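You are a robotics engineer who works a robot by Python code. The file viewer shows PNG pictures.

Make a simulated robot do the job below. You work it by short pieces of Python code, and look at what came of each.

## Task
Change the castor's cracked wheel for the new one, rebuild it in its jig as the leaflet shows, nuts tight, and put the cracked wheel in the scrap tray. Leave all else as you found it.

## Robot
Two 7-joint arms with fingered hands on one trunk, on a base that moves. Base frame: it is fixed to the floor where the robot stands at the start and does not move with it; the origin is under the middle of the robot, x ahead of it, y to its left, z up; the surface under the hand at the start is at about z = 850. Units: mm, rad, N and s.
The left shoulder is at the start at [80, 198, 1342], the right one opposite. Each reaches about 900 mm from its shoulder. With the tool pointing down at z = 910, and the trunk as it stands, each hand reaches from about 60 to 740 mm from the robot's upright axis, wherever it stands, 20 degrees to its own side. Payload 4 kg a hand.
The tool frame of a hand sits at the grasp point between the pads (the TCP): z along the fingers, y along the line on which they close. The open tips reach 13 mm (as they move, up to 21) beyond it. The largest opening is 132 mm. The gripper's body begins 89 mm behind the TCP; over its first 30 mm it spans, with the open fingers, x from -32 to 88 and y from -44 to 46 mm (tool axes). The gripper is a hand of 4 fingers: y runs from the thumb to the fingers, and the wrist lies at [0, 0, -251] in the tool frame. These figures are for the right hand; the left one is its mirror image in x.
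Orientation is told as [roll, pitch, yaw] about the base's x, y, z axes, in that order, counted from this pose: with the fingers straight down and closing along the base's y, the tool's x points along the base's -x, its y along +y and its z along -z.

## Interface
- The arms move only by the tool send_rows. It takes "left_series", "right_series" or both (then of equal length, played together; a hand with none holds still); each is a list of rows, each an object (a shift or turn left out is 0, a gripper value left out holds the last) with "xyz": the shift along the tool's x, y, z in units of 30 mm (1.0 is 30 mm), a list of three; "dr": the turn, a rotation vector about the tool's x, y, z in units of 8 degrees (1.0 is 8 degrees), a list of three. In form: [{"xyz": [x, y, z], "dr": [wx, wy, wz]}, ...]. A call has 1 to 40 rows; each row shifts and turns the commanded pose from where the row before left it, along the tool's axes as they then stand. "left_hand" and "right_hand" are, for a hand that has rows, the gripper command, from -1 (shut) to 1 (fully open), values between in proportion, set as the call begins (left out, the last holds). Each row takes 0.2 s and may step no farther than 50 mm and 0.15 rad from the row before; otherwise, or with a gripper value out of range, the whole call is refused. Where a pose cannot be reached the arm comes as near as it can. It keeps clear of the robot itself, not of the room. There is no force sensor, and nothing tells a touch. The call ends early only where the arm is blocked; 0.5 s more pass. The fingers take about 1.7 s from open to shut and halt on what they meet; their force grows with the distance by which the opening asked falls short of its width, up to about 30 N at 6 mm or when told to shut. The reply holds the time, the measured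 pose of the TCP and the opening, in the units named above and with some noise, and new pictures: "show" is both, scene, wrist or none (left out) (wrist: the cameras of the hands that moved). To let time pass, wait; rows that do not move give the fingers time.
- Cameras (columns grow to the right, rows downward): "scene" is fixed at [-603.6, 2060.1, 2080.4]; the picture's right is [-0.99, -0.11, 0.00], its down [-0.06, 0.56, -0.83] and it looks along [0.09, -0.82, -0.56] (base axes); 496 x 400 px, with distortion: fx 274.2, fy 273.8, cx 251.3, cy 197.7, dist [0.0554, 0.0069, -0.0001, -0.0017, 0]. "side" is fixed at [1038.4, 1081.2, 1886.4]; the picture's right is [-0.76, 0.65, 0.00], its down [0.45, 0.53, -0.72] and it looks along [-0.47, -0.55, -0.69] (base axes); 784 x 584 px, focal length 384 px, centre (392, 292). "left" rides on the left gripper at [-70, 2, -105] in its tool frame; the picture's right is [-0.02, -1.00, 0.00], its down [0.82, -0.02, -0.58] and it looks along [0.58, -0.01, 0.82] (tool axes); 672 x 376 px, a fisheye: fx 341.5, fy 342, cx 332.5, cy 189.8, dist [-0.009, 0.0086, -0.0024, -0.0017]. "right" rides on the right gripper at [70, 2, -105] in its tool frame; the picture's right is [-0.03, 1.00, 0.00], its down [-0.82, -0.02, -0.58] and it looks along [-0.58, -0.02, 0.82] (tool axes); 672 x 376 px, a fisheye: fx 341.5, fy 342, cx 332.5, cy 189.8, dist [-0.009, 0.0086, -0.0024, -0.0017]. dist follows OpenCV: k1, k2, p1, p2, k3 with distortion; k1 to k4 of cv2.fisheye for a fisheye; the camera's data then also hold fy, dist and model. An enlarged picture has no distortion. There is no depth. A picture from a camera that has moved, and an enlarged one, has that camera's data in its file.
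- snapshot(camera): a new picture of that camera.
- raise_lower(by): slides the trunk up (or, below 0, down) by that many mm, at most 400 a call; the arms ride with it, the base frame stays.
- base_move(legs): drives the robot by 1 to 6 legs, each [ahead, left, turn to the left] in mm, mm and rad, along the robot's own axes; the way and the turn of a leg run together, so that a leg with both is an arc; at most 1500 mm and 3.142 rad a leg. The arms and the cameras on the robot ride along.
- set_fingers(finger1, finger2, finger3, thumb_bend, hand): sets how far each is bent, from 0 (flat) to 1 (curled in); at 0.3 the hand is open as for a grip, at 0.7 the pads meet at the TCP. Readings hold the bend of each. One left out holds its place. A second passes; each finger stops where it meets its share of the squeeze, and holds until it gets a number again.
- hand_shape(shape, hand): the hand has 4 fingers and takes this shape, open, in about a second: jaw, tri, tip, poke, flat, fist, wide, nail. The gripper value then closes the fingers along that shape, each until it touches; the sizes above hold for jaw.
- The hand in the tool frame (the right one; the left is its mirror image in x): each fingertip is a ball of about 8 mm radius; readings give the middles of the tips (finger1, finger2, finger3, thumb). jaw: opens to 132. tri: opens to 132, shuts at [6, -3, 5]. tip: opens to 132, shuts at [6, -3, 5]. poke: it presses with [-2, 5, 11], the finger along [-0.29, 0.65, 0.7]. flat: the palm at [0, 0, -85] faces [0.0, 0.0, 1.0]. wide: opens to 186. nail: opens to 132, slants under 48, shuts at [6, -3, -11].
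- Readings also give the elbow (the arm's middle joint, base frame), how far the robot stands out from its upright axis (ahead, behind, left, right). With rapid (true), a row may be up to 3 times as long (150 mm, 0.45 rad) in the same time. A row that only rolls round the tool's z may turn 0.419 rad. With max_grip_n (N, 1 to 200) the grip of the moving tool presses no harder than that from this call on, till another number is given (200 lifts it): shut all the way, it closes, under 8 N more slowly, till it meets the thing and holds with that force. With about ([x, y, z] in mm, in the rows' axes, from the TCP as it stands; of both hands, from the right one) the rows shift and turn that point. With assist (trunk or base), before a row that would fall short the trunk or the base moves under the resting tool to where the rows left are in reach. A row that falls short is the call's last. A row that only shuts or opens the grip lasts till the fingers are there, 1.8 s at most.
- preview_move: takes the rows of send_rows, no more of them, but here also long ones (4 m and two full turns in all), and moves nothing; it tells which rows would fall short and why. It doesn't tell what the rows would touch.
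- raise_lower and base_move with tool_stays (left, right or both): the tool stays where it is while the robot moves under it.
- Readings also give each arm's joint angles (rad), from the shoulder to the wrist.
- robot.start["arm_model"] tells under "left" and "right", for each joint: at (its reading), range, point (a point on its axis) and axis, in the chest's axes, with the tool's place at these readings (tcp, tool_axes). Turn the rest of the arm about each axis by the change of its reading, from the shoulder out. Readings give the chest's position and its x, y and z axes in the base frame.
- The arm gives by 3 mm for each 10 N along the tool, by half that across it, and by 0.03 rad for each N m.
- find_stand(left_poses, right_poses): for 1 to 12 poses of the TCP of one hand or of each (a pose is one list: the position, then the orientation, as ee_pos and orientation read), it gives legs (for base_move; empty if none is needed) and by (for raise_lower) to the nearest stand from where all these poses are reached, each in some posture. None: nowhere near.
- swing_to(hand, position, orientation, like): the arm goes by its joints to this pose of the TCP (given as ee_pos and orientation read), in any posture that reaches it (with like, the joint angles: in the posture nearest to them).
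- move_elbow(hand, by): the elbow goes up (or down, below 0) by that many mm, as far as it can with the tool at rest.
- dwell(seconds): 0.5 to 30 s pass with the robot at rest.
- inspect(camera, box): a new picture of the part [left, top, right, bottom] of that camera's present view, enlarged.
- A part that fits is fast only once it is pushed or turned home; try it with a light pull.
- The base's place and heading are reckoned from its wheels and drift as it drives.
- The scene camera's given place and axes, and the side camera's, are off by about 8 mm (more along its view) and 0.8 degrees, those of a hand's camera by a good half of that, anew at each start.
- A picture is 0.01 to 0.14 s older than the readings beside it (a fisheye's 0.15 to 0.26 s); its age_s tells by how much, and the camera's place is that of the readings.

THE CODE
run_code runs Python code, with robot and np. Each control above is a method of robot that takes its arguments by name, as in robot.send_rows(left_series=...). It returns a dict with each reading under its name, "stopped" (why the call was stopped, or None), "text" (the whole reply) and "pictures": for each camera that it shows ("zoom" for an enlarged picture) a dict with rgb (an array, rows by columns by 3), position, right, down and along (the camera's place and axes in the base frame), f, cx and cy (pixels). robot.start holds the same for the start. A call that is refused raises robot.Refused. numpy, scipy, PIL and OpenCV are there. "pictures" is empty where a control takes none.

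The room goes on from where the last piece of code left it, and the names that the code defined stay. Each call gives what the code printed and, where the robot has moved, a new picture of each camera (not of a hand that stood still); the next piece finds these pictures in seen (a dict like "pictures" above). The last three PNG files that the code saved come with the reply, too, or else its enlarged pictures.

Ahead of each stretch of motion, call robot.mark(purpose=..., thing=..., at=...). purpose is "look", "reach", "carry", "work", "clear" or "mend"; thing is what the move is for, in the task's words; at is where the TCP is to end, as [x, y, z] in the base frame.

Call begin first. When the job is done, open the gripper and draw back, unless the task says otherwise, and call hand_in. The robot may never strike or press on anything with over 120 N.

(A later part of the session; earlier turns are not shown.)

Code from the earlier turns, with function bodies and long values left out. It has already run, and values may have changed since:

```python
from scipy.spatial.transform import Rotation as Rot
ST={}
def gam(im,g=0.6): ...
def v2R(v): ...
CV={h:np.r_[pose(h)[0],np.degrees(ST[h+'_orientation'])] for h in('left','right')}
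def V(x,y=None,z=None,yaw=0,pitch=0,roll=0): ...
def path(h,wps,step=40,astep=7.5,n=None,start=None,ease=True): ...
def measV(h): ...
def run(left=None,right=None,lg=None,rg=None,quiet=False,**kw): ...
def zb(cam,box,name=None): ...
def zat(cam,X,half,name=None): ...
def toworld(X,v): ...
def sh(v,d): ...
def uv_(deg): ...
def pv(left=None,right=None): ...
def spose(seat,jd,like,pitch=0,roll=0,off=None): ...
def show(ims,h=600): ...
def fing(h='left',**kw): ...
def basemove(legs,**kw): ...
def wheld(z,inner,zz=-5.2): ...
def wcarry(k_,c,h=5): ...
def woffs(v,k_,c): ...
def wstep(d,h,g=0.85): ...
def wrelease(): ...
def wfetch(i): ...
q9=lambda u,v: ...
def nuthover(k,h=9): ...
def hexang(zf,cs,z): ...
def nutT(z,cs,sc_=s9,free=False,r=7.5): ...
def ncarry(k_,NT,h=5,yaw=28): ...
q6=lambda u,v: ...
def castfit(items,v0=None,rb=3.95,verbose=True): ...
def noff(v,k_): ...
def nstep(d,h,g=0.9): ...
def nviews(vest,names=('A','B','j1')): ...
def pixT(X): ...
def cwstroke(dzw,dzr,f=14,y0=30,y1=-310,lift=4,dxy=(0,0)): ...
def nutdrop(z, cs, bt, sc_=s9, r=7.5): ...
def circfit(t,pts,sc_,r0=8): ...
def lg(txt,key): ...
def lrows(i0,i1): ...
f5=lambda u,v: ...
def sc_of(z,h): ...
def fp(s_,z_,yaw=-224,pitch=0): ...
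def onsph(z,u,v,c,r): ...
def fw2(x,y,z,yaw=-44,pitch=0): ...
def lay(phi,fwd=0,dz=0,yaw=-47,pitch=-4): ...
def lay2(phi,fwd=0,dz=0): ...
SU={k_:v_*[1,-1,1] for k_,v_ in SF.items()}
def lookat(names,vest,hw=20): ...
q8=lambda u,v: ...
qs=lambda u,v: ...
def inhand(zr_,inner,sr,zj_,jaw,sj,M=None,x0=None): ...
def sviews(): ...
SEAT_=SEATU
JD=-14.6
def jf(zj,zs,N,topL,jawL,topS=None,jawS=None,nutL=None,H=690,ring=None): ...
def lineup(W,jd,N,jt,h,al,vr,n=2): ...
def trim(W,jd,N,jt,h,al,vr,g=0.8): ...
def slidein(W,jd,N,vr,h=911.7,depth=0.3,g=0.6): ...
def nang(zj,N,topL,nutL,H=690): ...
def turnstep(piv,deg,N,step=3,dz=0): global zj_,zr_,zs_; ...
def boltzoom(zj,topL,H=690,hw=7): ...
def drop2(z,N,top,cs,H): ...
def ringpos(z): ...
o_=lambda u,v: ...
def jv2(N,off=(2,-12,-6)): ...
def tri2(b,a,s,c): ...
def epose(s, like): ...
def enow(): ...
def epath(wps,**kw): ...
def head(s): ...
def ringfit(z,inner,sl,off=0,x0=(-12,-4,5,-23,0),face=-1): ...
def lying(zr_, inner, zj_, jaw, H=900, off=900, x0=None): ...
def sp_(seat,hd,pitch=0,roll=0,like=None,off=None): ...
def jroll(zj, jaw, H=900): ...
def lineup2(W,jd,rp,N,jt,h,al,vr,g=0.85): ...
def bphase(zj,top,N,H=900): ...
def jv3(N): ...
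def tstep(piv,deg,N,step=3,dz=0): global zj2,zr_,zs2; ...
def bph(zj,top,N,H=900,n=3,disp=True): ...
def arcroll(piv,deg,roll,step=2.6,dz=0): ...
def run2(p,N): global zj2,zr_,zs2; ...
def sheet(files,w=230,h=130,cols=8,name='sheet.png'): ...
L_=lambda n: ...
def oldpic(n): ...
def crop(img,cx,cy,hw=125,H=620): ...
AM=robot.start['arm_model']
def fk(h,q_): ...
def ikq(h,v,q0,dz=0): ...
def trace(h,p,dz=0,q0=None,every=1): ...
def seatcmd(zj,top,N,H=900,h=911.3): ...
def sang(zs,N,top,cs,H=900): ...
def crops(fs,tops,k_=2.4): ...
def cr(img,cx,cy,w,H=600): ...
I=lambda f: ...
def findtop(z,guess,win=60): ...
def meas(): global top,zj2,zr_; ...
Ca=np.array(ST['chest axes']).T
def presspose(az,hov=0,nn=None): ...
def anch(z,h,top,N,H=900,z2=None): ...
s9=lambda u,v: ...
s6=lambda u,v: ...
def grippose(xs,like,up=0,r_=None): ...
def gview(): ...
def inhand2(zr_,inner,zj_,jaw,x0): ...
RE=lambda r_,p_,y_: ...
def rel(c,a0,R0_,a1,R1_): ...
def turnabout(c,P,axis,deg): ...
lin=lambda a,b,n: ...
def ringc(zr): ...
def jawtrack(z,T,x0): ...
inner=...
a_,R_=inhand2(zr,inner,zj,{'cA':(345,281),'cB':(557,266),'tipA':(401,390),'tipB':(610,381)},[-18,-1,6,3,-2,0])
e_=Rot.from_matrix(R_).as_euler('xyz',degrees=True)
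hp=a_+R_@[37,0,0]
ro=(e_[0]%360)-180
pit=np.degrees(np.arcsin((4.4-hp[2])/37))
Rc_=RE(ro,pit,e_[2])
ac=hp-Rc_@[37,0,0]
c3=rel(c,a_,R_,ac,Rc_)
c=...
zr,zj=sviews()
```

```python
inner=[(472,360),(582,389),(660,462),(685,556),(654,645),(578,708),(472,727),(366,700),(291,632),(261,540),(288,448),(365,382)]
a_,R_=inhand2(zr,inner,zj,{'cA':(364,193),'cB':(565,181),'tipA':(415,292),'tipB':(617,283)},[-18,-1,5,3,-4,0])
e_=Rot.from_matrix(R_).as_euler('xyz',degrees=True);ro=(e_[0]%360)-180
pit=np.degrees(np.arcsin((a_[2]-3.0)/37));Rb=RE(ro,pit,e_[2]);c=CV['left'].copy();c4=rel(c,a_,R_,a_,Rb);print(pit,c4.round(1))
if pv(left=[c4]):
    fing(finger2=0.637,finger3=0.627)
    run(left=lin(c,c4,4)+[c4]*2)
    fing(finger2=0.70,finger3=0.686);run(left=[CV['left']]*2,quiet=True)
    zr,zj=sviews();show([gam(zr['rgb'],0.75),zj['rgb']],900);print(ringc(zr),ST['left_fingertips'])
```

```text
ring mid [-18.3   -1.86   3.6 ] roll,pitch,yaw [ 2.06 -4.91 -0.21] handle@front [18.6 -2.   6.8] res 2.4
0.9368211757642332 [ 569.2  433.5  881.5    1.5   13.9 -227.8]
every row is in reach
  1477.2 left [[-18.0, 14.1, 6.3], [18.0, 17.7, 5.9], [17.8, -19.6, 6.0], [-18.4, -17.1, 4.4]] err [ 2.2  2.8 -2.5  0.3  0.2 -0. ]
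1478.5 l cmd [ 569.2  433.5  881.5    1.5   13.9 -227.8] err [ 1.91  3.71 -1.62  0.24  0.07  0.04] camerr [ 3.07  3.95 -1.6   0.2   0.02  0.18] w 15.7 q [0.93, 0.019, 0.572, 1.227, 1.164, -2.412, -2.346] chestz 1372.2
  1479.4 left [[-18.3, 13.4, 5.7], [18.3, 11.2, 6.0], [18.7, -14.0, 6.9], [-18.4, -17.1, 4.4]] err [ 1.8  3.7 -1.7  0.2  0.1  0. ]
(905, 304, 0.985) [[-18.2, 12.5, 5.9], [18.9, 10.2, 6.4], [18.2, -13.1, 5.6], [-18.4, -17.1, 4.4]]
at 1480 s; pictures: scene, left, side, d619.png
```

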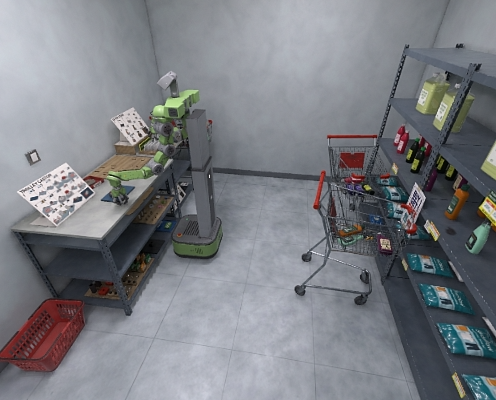

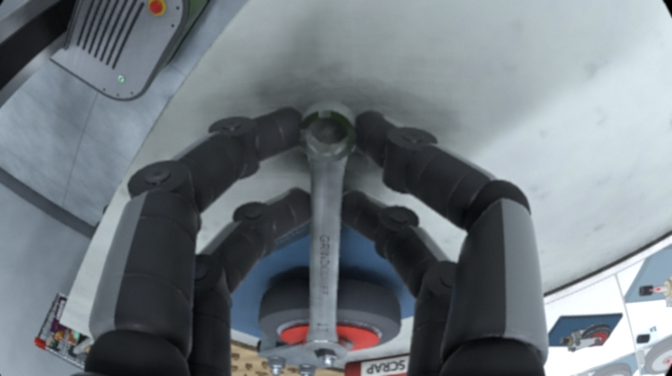

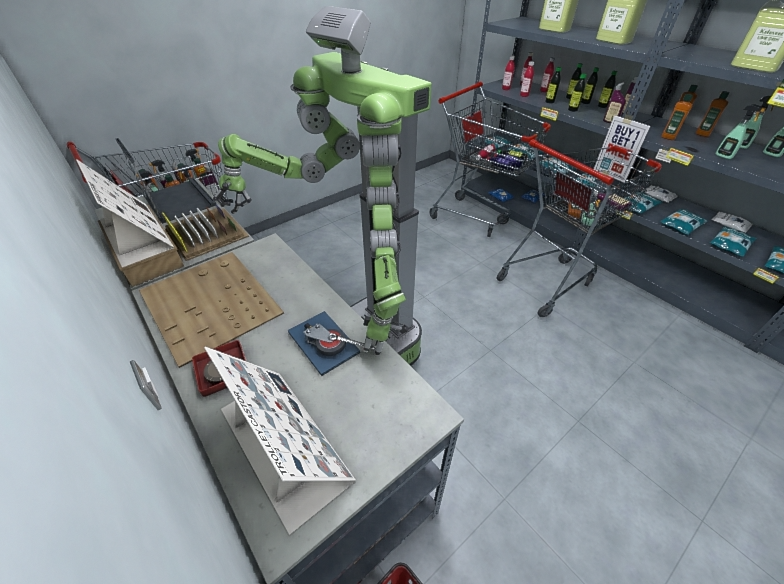

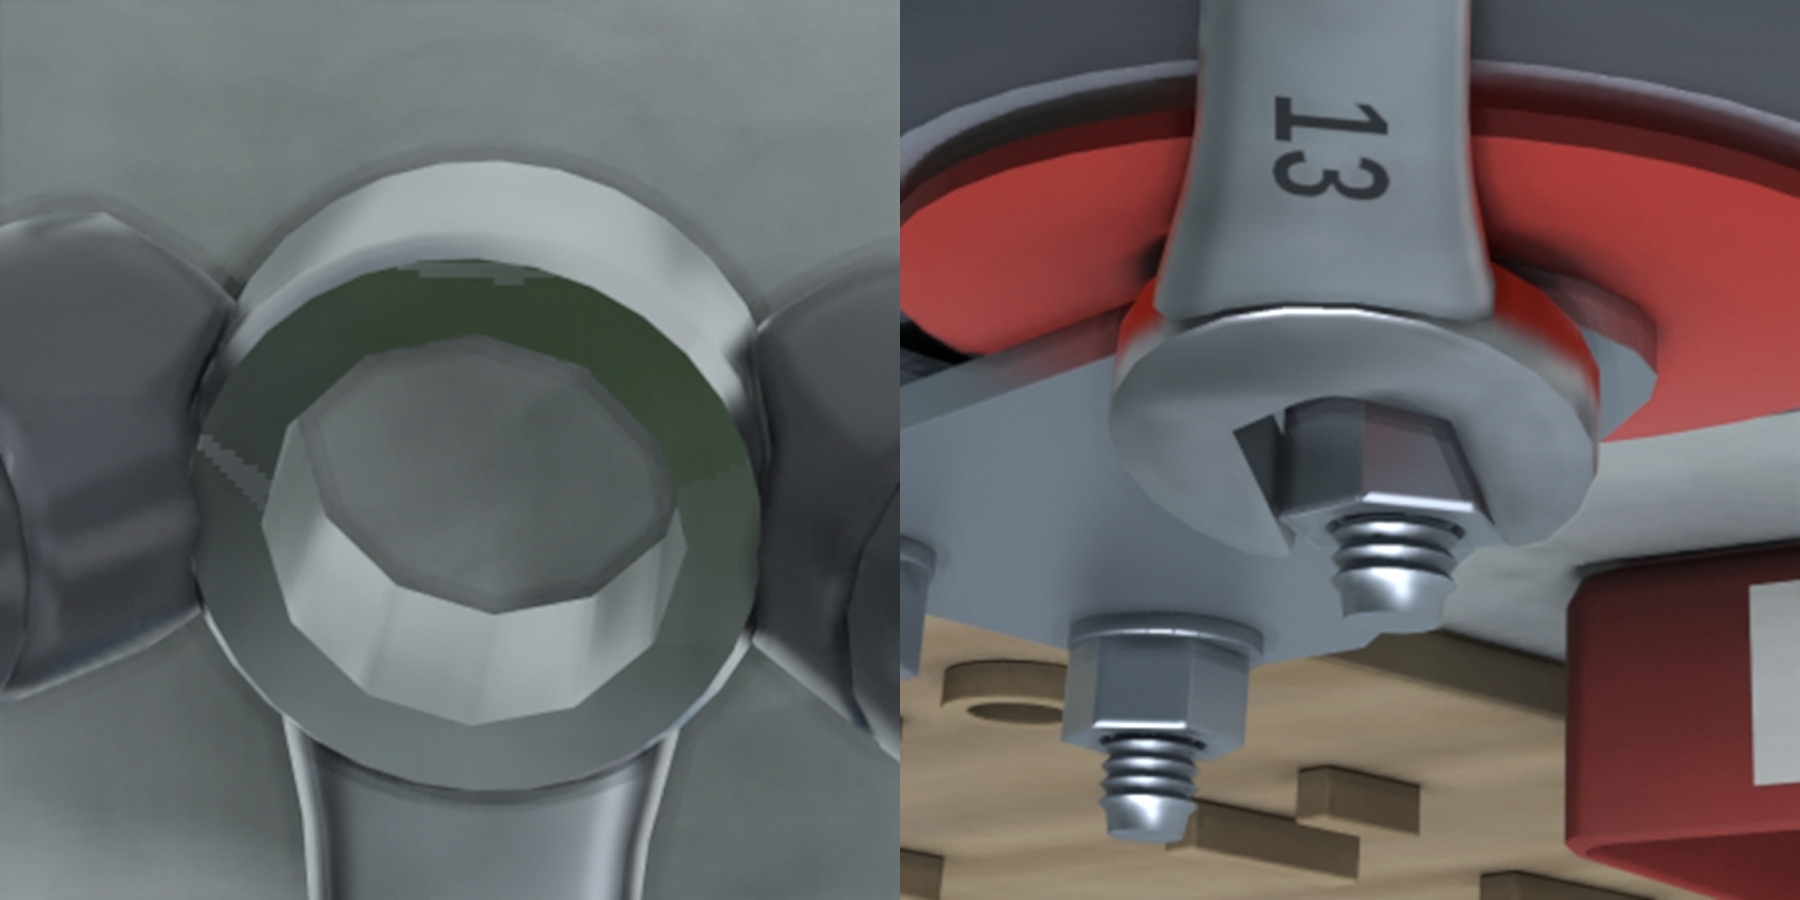

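```python
inner=[(477,333),(586,366),(662,444),(687,546),(655,642),(579,707),(472,724),(367,694),(292,622),(262,526),(289,427),(367,355)]
a_,R_=inhand2(zr,inner,zj,{'cA':(333,431),'cB':(549,421),'tipA':(386,553),'tipB':(605,545)},[-18,-1,5,3,1,0])
rT,RT=a_.copy(),R_.copy();DL=np.array([2.4,3.6,-1.6]);c=CV['left'].copy()
s0=toworld(rT+RT@SEAT_,c)+DL;rp0=Rot.from_matrix(v2R(c)@RT).as_euler('xyz',degrees=True);j0=rp0[2]-JD;print(s0.round(1),rp0.round(1),j0)
def wd(d,z_,f,like): return spose(s0-d*uv_(j0)+[0,0,z_],j0,like,pitch=rp0[1]*(1-f),roll=rp0[0]*(1-f))
robot.mark(purpose='clear',thing='spanner (off nut A)',at=list(map(float,(wd(20,22,1,c)[:3]+DL).round(0))))
ok=True
for grp in (((1.5,0.4,0.02),(3,0.8,0.05),(4.5,1.2,0.08)),((7,2,0.14),(9.5,3,0.2),(12,4,0.27))):
    p=[wd(*g_,c) for g_ in grp];run(left=p+[p[-1]]);rc=ringc(zb('left',[285,90,365,170]));print(rc,ST['left_fingertips'])
    if rc[1]>322 or abs(rc[0]-905)>30: ok=False;break
if ok:
    p=[wd(*g_,c) for g_ in ((15,6,0.4),(17,10,0.55),(19,15,0.7),(20,20,0.85),(20,24,1.0))];run(left=p+[p[-1]])
zr,zj=sviews();show([gam(zr['rgb'],0.75),zj['rgb']],900);print(ringc(zr),ST['left_fingertips'])
zs=zat('side',np.array([675,310,900]),60);show([gam(zs['rgb'],0.8)],900)
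Cp=np.array(ST['chest position']);ql=np.array(ST['left_joint angles']);qr=np.array(ST['right_joint angles']);print(ST['robot x, y, heading'])
HOME=V(883,-112,875,-180,0,0)
for db,dz in (((25,-60),-130),((25,-110),-100),((25,-110),-150),((25,-160),-100),((25,-160),-150)):
    v=HOME.copy();v[:2]-=db;q_=ql.copy()
    for t in np.linspace(0.1,1,6): q_,e=ikq('left',CV['left']+(v-CV['left'])*t,q_,dz)
    v=CV['right'].copy();v[:2]-=db;q2,e2=ikq('right',v,qr,dz)
    print(db,dz,'L',q_.round(2),e.round(1),'elbow',(Cp+[db[0],db[1],dz]+Ca@fk('left',q_)[2][3]).round(0),'R',q2.round(2),e2.round(1))
```

```text
ring mid [-18.62  -2.07   3.3 ] roll,pitch,yaw [4.4  0.95 0.24] handle@front [18.4 -1.9  2.7] res 2.0
[660.7 343.9 911.1] [  2.9 -14.9 -48. ] -33.42590858371884
1481.1 l cmd [ 565.   436.4  885.4    1.8   12.7 -227.8] err [ 3.07  2.66 -0.62  0.01  0.4   0.1 ] camerr [ 3.87  3.12 -2.46  0.1   0.24  0.09] w 15.5 q [0.93, 0.01, 0.592, 1.23, 1.168, -2.438, -2.33] chestz 1372.2
(912, 305, 1) [[-18.2, 12.5, 5.9], [18.9, 10.2, 6.4], [18.2, -13.1, 5.6], [-18.4, -17.1, 4.4]]
1482.4 l cmd [ 558.   441.5  894.7    2.3    9.9 -227.8] err [ 2.45  3.57 -1.67  0.22  0.02  0.29] camerr [ 4.51  3.   -1.72  0.07  0.04  0.21] w 15.5 q [0.922, 0.003, 0.628, 1.229, 1.157, -2.496, -2.286] chestz 1372.2
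(911, 304, 1) [[-18.2, 12.5, 5.9], [18.9, 10.2, 6.4], [18.2, -13.1, 5.6], [-18.4, -17.1, 4.4]]
1483.7 l cmd [ 550.1  447.4  939.8    4.4   -1.  -227.9] err [ 1.35  2.75 -1.63  0.25  0.05  0.04] camerr [ 1.74  4.44 -3.36  0.09  0.06  0.17] w 15.5 q [0.834, -0.052, 0.838, 1.162, 1.155, -2.735, -2.065] chestz 1372.2
(912, 305, 1.015) [[-18.2, 12.5, 5.9], [18.9, 10.2, 6.4], [18.2, -13.1, 5.6], [-18.4, -17.1, 4.4]]
[197.2, -57.0, -0.005]
(25, -60) -130 L [-0.31  0.94  0.35  0.37  0.69 -2.05 -0.56] 0.0 elbow [ 591.  -16. 1133.] R [ 0.23 -0.78  1.66  1.56  1.41 -2.86  1.83] 27.1
(25, -110) -100 L [-0.24  0.82  0.43  0.39  0.67 -2.01 -0.66] 0.0 elbow [ 585.  -39. 1140.] R [ 0.05 -0.81  1.66  1.55  1.35 -2.86  1.97] 11.7
(25, -110) -150 L [-0.24  0.82  0.55  0.38  0.76 -2.17 -0.57] 0.0 elbow [ 585.  -39. 1109.] R [ 0.05 -0.81  1.66  1.62  1.35 -2.86  1.97] 36.6
(25, -160) -100 L [-0.15  0.74  0.53  0.4   0.69 -2.05 -0.72] 0.0 elbow [ 580.  -64. 1133.] R [-0.14 -0.8   1.66  1.53  1.29 -2.86  2.11] 11.1
(25, -160) -150 L [-0.15  0.74  0.65  0.38  0.78 -2.21 -0.63] 0.0 elbow [ 580.  -64. 1102.] R [-0.14 -0.79  1.66  1.61  1.29 -2.86  2.11] 35.7
at 1484 s; pictures: scene, left, side, d620.png, d621.png
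```

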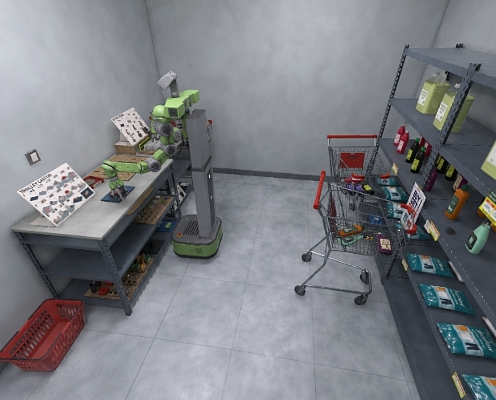

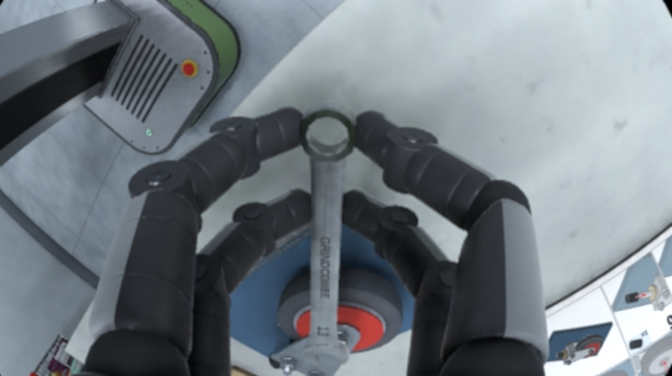

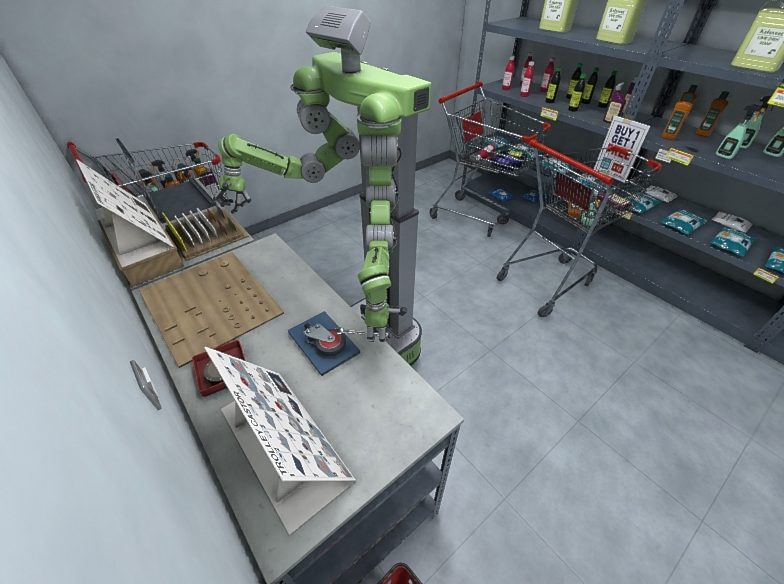

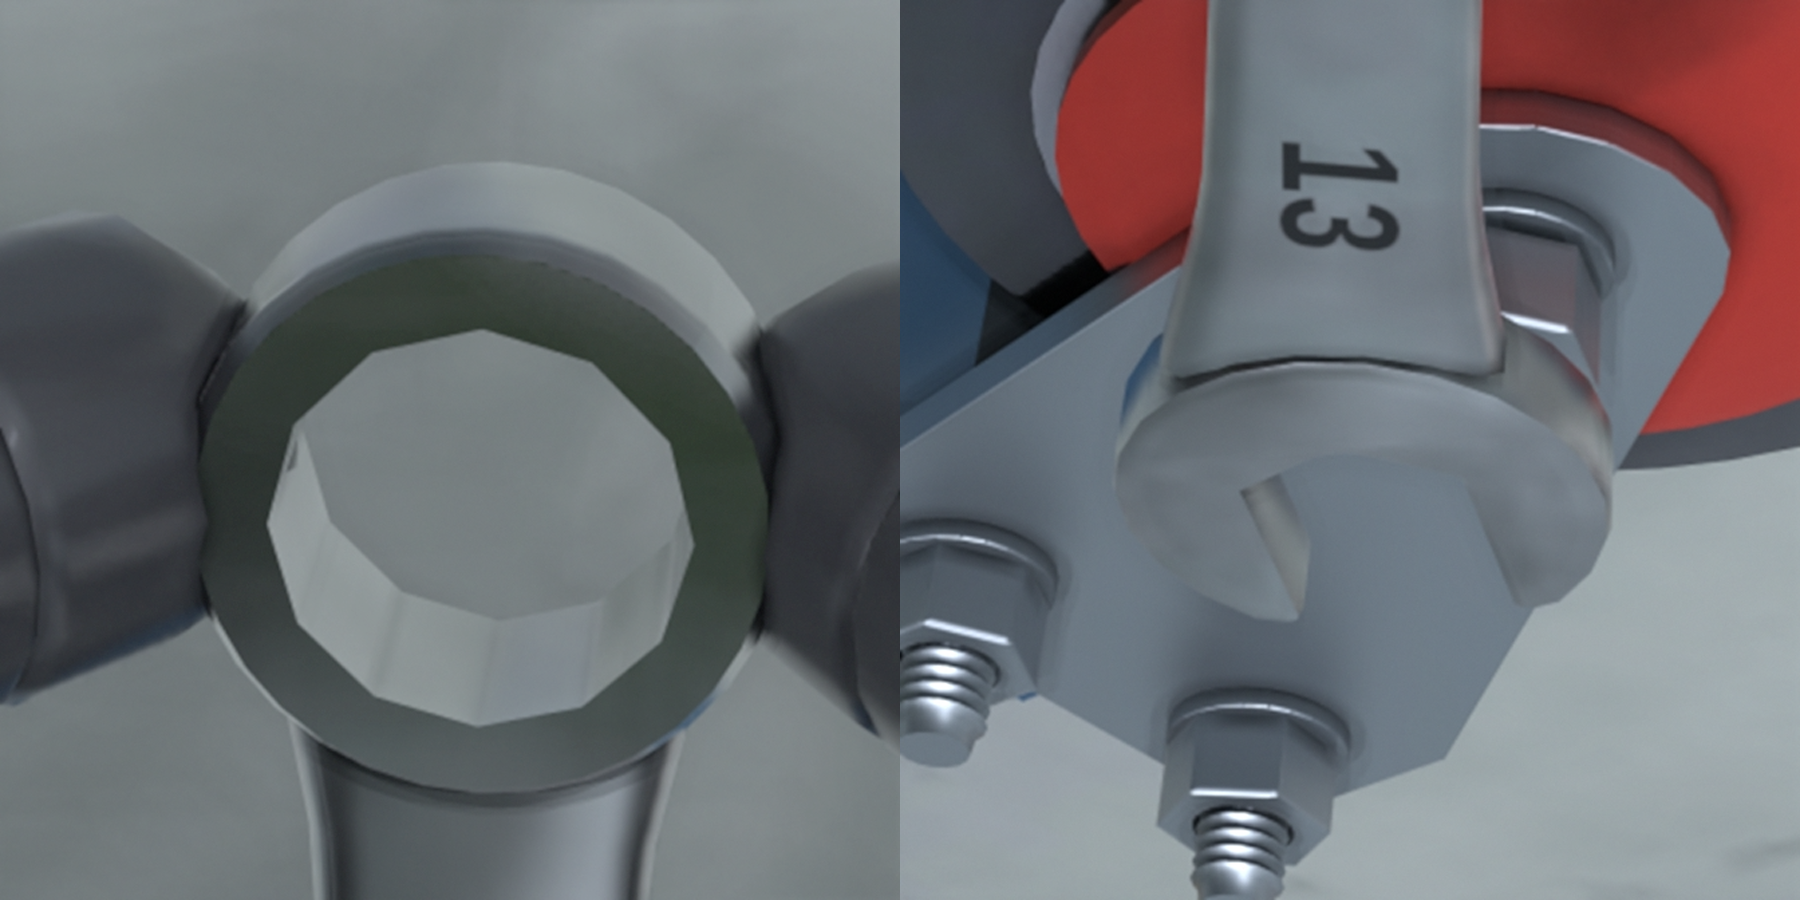

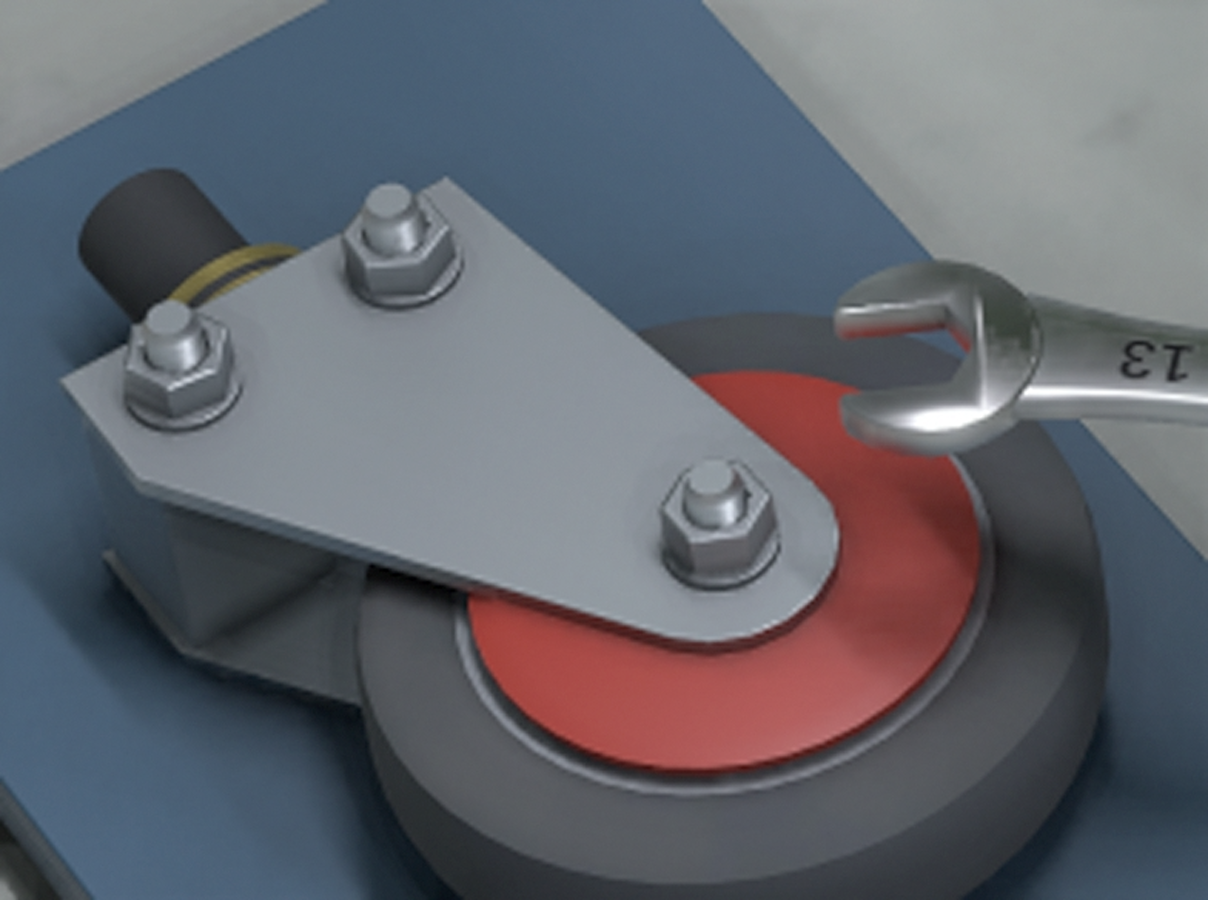

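```python
import linecache
print({k:ST[k] for k in ST if 'tips' not in k})
Cp=np.array(ST['chest position'],float)
xs_home=np.array([864.6,-111.6,869.0,0,0,0.0])
gh=grippose(xs_home,V(883,-112,875,-180));print(gh.round(1))
def P6(v): return list(map(float,np.r_[v[:3],np.radians(v[3:])]))
try: print(robot.find_stand(left_poses=[P6(gh),P6(sh(gh,[0,0,70]))])['text'][:400])
except Exception as e: print(e)
q0=np.array(ST['left_joint angles']);C0=Cp.copy()
for dx,dy in [(0,0),(20,-60),(20,-110),(20,-160),(20,-220),(20,-280)]:
    o=[]
    for dz in (0,-30,-60,-100,-130):
        Cp=C0+[dx,dy,0];q,e=ikq('left',gh,q0,dz);o.append((dz,round(e,1)))
    print(dx,dy,o,q.round(2))
Cp=C0.copy()
print(AM['left']['range'])
a=robot.snapshot(camera='side')['pictures']['side'];b=robot.snapshot(camera='scene')['pictures']['scene']
z=zat('side',[900,-110,860],70)
show([a['rgb'],b['rgb']],584)
```

```text
{'stopped': None, 'time_s': 1483.7, 'left_ee_pos': [551.5, 450.1, 938.2], 'left_orientation': [0.081, -0.016, 2.307], 'left_grip_width': 15.5, 'left_shape': 'fingers', 'left_bend': [0.67, 0.69, 0.67, 0.63], 'left_joint angles': [0.834, -0.052, 0.838, 1.162, 1.155, -2.735, -2.065], 'left_elbow': [368.2, 240.8, 1111.1], 'right_ee_pos': [641.6, -371.0, 1047.5], 'right_orientation': [0.211, 0.213, -2.242], 'right_grip_width': 0.2, 'right_shape': 'poke', 'right_bend': [0.81, 0.8, 0.8, 0.31], 'right_joint angles': [0.405, -0.744, 1.59, 1.26, 1.014, -2.332, 1.21], 'right_elbow': [305.6, -269.4, 1161.6], 'trunk travel left (down, up)': [-781.0, 59.0], 'robot x, y, heading': [197.2, -57.0, -0.005], 'stands out': [503.0, 275.0, 589.0, 383.0], 'chest position': [197.0, -56.0, 1372.2], 'chest axes': [[1.0, -0.003, -0.0015], [0.003, 1.0, -0.0005], [0.0015, 0.0005, 1.0]], 'arm_model': {'left': {'at': [0.4379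, -0.59359, 1.66452, 0.97546, 1.23395, -2.79514, 2.36667], 'range': [[-1.8675, 1.8675], [-1.15192, 2.16421], [-0.45379, 1.65806], [0.03491, 2.56563], [-2.86234, 2.86234], [-2.86234, 2.86234], [-3.00197, 3.00197]], 'point': [[76.3, 196.2, 100.6], [76.5, 196.3, 0.5], [-8.2, 156.6, -139.0], [141.1, 226.5, -187.4], [234.6, 270.3, -174.4], [401.4, 348.4, -78.9], [401.8, 348.6, -148.9]], 'axis': [[-0.0026, -0.0009, 1.0], [0.424, -0.9057, 0.0003], [0.424, -0.9057, 0.0003], [0.424, -0.9057, 0.0003], [-0.8039, -0.3765, -0.4603], [-0.6216, -0.6068, 0.4954], [-0.0053, -0.0025, 1.0]], 'slides': [False, False, False, False, False, False, False], 'tcp': [402.8, 349.0, -330.2], 'tool_axes': [[-1.0, 0.0004, -0.0053], [0.0004, 1.0, 0.0025], [0.0053, 0.0025, -1.0]]}, 'right': {'at': [-0.32201, 0.79238, 0.54123, 0.61069, 2.13436, 2.52898, 0.88593], 'range': [[-1.8675, 1.8675], [-1.15192, 2.16421], [-0.45379, 1.65806], [0.03491, 2.56563], [-2.86234, 2.86234], [-2.86234, 2.86234], [-3.00197, 3.00197]], 'point': [[76.3, -198.8, 100.2], [76.5, -198.7, 0.2], [190.3, -160.8, -117.4], [353.2, -106.4, -121.4], [451.9, -73.5, -119.0], [634.9, -12.4, -42.8], [635.2, -12.3, -112.8]], 'axis': [[0.0026, 0.0009, -1.0], [0.3165, -0.9486, 0.0], [0.3165, -0.9486, 0.0], [0.3165, -0.9486, 0.0], [0.8822, 0.2944, 0.3674], [0.55, 0.6711, -0.4971], [0.0042, 0.0012, -1.0]], 'slides': [False, False, False, False, False, False, False], 'tcp': [636.0, -12.1, -294.2], 'tool_axes': [[-1.0, 0.0003, -0.0042], [0.0003, 1.0, 0.0012], [0.0042, 0.0012, -1.0]]}}, 'stopped in leg 1': "the robot was blocked (the scanner: something stands in the base's way); the commanded pose is now the measured one", "left joints allow a turn about the tool's z of": [1.047, -5.411], "right joints allow a turn about the tool's z of": [0.698, -4.538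], 'taken': '', 'right hand out of reach, approached as far as the arm can': 'row 1', 'left hand out of reach, approached as far as the arm can': 'row 1', 'stopped in row 9 (left hand)': "the arm was blocked (arm near the robot's body); the commanded pose is now the measured one", 'stopped in row 15 (left hand)': "the arm was blocked (arm near the robot's body); the commanded pose is now the measured one"}
[ 883.3 -113.4  872.1    4.4   -1.  -179.8]
legs: [[0.0, 0.0, -1.047]]
by: -100.0
0 0 [(0, np.float64(30.7)), (-30, np.float64(25.1)), (-60, np.float64(20.1)), (-100, np.float64(14.6)), (-130, np.float64(11.2))] [-0.36  1.39 -0.21  0.33  0.62 -1.76 -0.66]
20 -60 [(0, np.float64(11.1)), (-30, np.float64(5.2)), (-60, np.float64(0.1)), (-100, np.float64(0.0)), (-130, np.float64(0.0))] [-0.28  1.    0.2   0.47  0.77 -2.06 -0.58]
20 -110 [(0, np.float64(4.9)), (-30, np.float64(0.0)), (-60, np.float64(0.0)), (-100, np.float64(0.0)), (-130, np.float64(0.0))] [-0.2   0.88  0.34  0.51  0.82 -2.14 -0.61]
20 -160 [(0, np.float64(0.6)), (-30, np.float64(0.0)), (-60, np.float64(0.0)), (-100, np.float64(0.0)), (-130, np.float64(0.0))] [-0.12  0.8   0.42  0.53  0.85 -2.19 -0.66]
20 -220 [(0, np.float64(0.0)), (-30, np.float64(0.0)), (-60, np.float64(0.0)), (-100, np.float64(0.0)), (-130, np.float64(0.0))] [-0.02  0.77  0.46  0.54  0.87 -2.23 -0.73]
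20 -280 [(0, np.float64(0.0)), (-30, np.float64(0.0)), (-60, np.float64(0.0)), (-100, np.float64(0.0)), (-130, np.float64(0.0))] [ 0.08  0.78  0.44  0.54  0.87 -2.23 -0.83]
[[-1.8675, 1.8675], [-1.15192, 2.16421], [-0.45379, 1.65806], [0.03491, 2.56563], [-2.86234, 2.86234], [-2.86234, 2.86234], [-3.00197, 3.00197]]
at 1484 s; pictures: scene, side, d622.png
```

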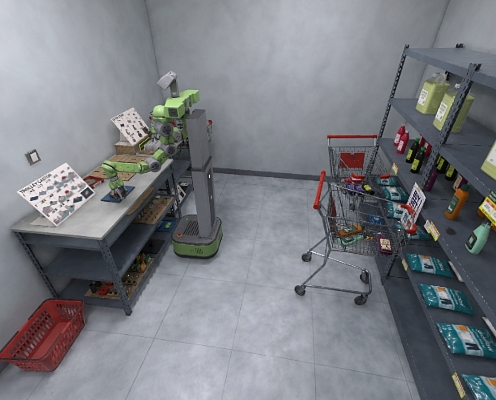

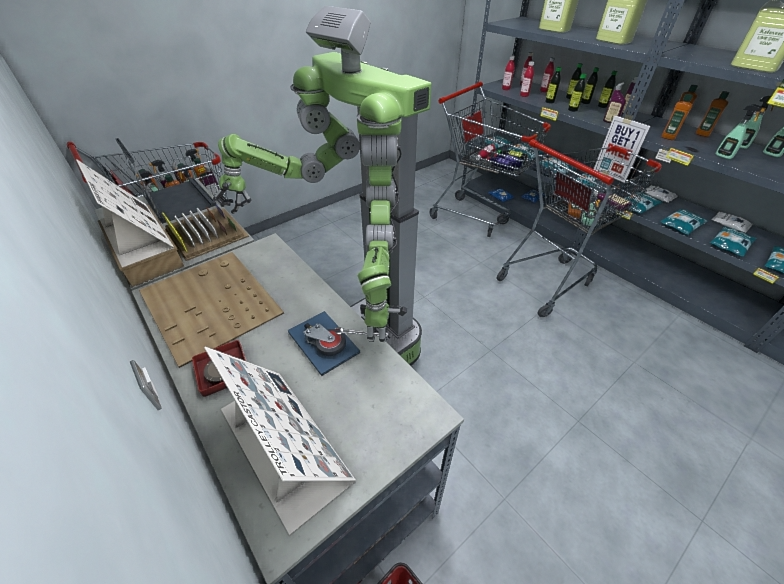

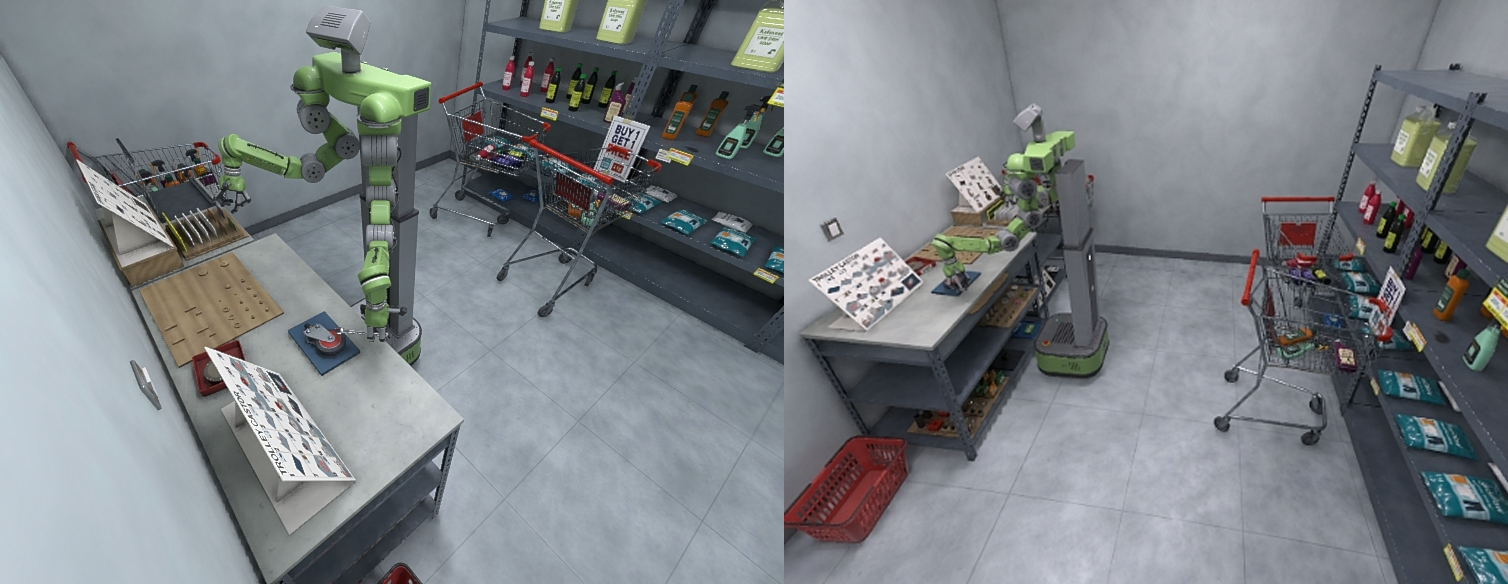

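```python
C0=np.array(ST['chest position'],float);q0=np.array(ST['left_joint angles']);qr=np.array(ST['right_joint angles'])
for dx,dy,dz in [(0,-160,-40),(0,-160,-70),(0,-130,-70),(0,-190,-50),(0,-190,-70)]:
    Cp=C0+[dx,dy,0];q,e=ikq('left',gh,np.array([-0.12,0.8,0.42,0.53,0.85,-2.19,-0.66]),dz);print(dx,dy,dz,round(e,1),q.round(2))
Cp=C0.copy()
for v in [V(700,-230,1110,232,18,18),V(680,-220,1110,232,18,18),V(660,-210,1120,240,25,20),V(720,-220,1110,240,18,20)]:
    q,e=ikq('right',v,qr);print(v,round(e,1),q.round(2))
gcmd=sh(gh,-np.array([2.2,3.3,-1.8]));print(gcmd.round(1))
Lw=[V(600,400,985,-220,-1,4.4),V(760,200,1005,-195,-1,4.4),V(gcmd[0],gcmd[1]+170,995,gcmd[5],-1,4.4)]
Lp=path('left',Lw,step=36,astep=6);Rp=path('right',[V(700,-215,1115,238,18,19)],n=len(Lp))
print(len(Lp));pv(Lp,Rp)
q=q0
for v in Lp[::2]+[Lp[-1]]:
    q,e=ikq('left',v,q);print(v.round(0),round(e,1),q.round(2))
zr,zj=sviews();print(ringc(zr));show([z['rgb'],zr['rgb']],500)
```

```text
0 -160 -40 3.2 [-0.12  1.24 -0.21  0.33  0.57 -1.62 -0.98]
0 -160 -70 0.0 [-0.12  1.12 -0.03  0.41  0.65 -1.81 -0.88]
0 -130 -70 0.3 [-0.17  1.28 -0.2   0.33  0.59 -1.7  -0.9 ]
0 -190 -50 0.0 [-0.07  1.19 -0.14  0.35  0.6  -1.7  -0.99]
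0 -190 -70 0.0 [-0.07  1.06  0.02  0.44  0.67 -1.86 -0.91]
[ 700. -230. 1110.   18.   18.  232.] 0.0 [-0.05 -0.53  1.46  1.38  0.93 -2.4   1.68]
[ 680. -220. 1110.   18.   18.  232.] 0.0 [-0.08 -0.61  1.47  1.46  0.93 -2.42  1.73]
[ 660. -210. 1120.   20.   25.  240.] 0.0 [-0.01 -0.73  1.43  1.67  1.03 -2.32  1.56]
[ 720. -220. 1110.   20.   18.  240.] 0.0 [-0.05 -0.46  1.44  1.32  0.92 -2.33  1.52]
[ 881.1 -116.7  873.9    4.4   -1.  -179.8]
16
every row is in reach
[ 560.  438.  951.    4.   -1. -226.] 0.0 [ 0.8  -0.14  1.06  0.99  1.07 -2.63 -2.09]
[ 604.  396.  986.    4.   -1. -219.] 0.0 [ 0.66 -0.19  1.34  0.75  1.07 -2.61 -1.85]
[ 649.  343.  996.    4.   -1. -212.] 0.0 [ 0.51 -0.16  1.4   0.64  1.06 -2.56 -1.6 ]
[ 692.  287. 1002.    4.   -1. -205.] 0.0 [ 0.36 -0.08  1.39  0.56  1.04 -2.51 -1.36]
[ 735.  231. 1005.    4.   -1. -199.] 0.0 [ 0.23  0.05  1.32  0.47  1.   -2.44 -1.16]
[ 780.  176. 1005.    4.   -1. -192.] 0.0 [ 0.11  0.24  1.16  0.41  0.95 -2.36 -0.99]
[ 825.  121. 1002.    4.   -1. -187.] 0.0 [ 0.    0.49  0.89  0.39  0.89 -2.25 -0.86]
[ 870.   67.  997.    4.   -1. -181.] 0.0 [-0.09  0.83  0.46  0.39  0.79 -2.1  -0.78]
[ 881.   53.  995.    4.   -1. -180.] 0.0 [-0.11  0.96  0.28  0.42  0.77 -2.05 -0.76]
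(912, 305, 1.015)
at 1484 s; pictures: scene, side, d623.png
```

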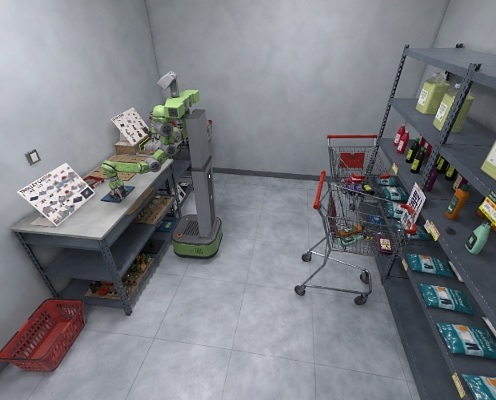

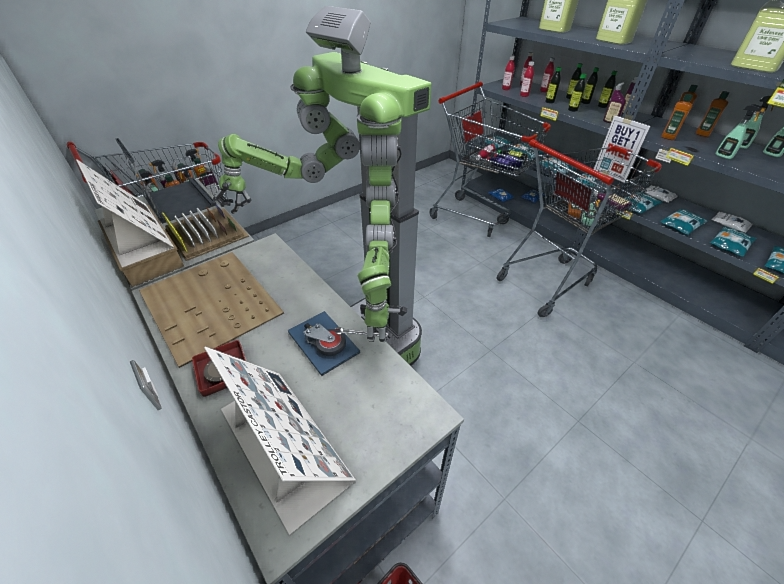

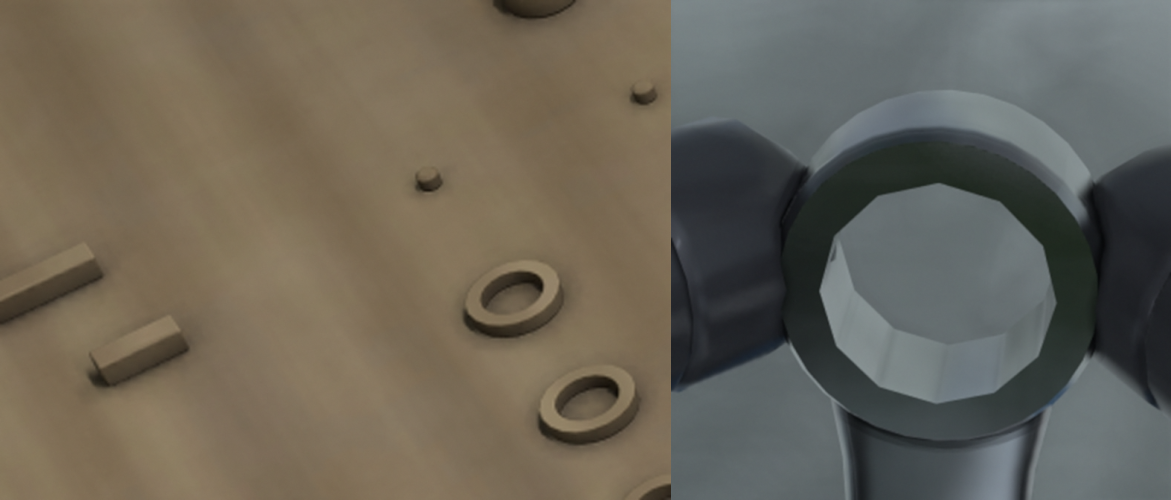

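```python
Lw=[V(590,412,985,-221,-1,4.4),V(760,200,1005,-195,-1,4.4),V(gcmd[0],gcmd[1]+170,1000,gcmd[5],-1,4.4)]
Lp=path('left',Lw,step=34,astep=6);Rp=path('right',[V(690,-195,1130,238,19,20)],n=len(Lp))
if pv(Lp,Rp):
    robot.mark(purpose='carry',thing='spanner',at=[883,-113,872])
    r=run(Lp,Rp)
    zr,zj=sviews();rc=ringc(zr);print(rc,ST['left_bend'])
    if not r['stopped'] and abs(rc[0]-912)<25 and abs(rc[1]-305)<25:
        basemove([[0,-170,0]])
        zr,zj=sviews();print(ringc(zr),ST['left_bend'])
    show([zr['rgb'],zj['rgb']],400)
```

```text
every row is in reach
1487.6 l cmd [ 881.1   53.3 1000.     4.4   -1.  -179.8] err [ 3.32  5.25  0.2   0.07 -0.2  -0.2 ] camerr [ 5.24  3.78 -1.69  0.04 -0.29 -0.19] w 15.7 q [-0.101, 0.949, 0.464, 0.185, 0.723, -1.963, -0.82] chestz 1368.5
1487.6 r cmd [ 690. -195. 1130.   20.   19.  238.] err [ 1.5  -3.1   2.    0.28  0.19 -0.1 ] camerr [ 1.28 -4.21  1.81  0.1   0.04 -0.16] w 0.2 q [-0.126, -0.586, 1.536, 1.431, 0.958, -2.438, 1.691] chestz 1368.5
(913, 255, 0.97) [0.66, 0.7, 0.68, 0.63]
at 1488 s; pictures: scene, right, left, side, d624.png
```

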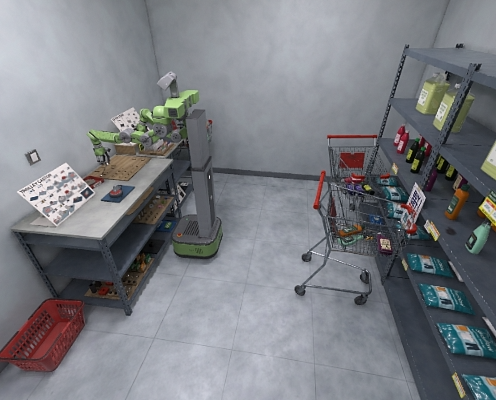

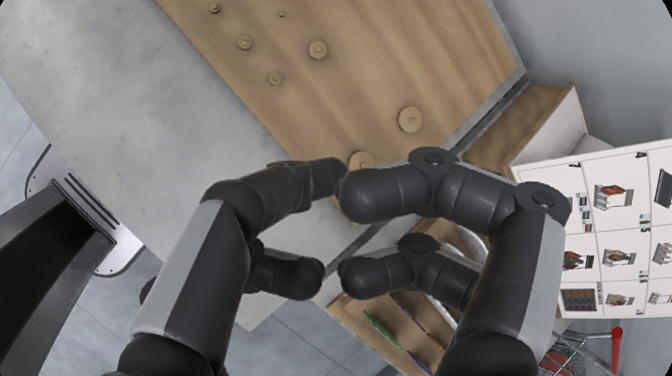

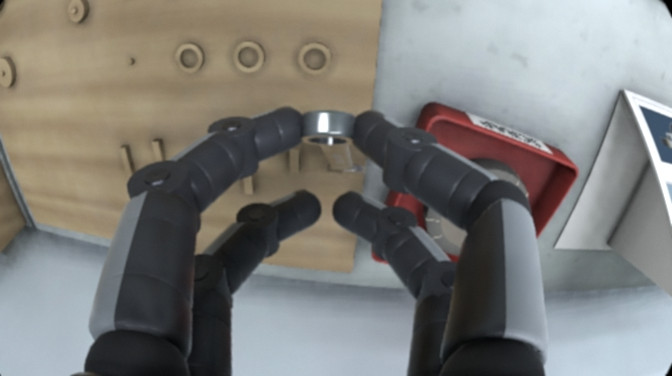

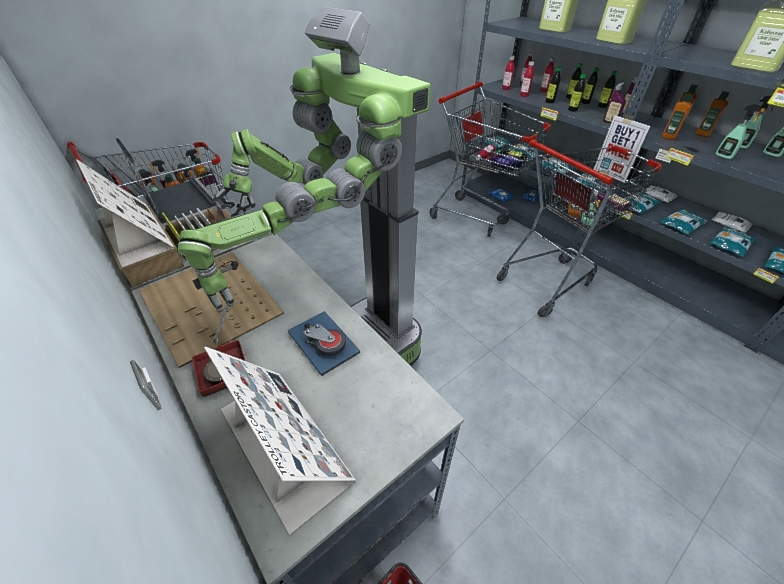

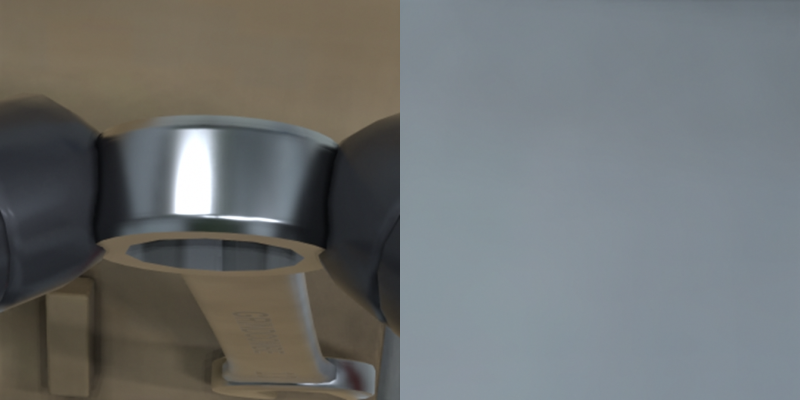

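```python
za=zb('side',[185,275,265,375]);zl=zb('left',[270,80,400,210]);zs=zb('scene',[85,140,125,185])
print(ST['left_fingertips'],ST['left_bend'],measV('left'))
print(za['rgb'].shape,zl['rgb'].shape,zs['rgb'].shape)
show([za['rgb'],zl['rgb'],zs['rgb']],620)
```

```text
[[-18.2, 14.1, 6.7], [17.7, 8.0, 4.9], [17.8, -11.2, 5.1], [-18.4, -17.1, 4.4]] [0.66, 0.7, 0.68, 0.63] [ 884.4     58.6   1000.2      4.469   -1.203 -180.034]
(584, 784, 3) (672, 672, 3) (394, 496, 3)
at 1488 s; pictures: none, as the robot has not moved
```

```python
show([za['rgb'],zl['rgb']],672);print(SU)
```

```text
{'ring': array([ 0. , -0. ,  4.2]), 'tipA': array([163.2,  -2.8,   3.2]), 'tipB': array([159.3,  12.3,   3.2]), 'cA': array([148.4,  -5.5,   3.2]), 'cB': array([145.4,   7.3,   3.2]), 'ringb': array([ 0. , -0. , -4.2])}
at 1488 s; pictures: d626.png
```

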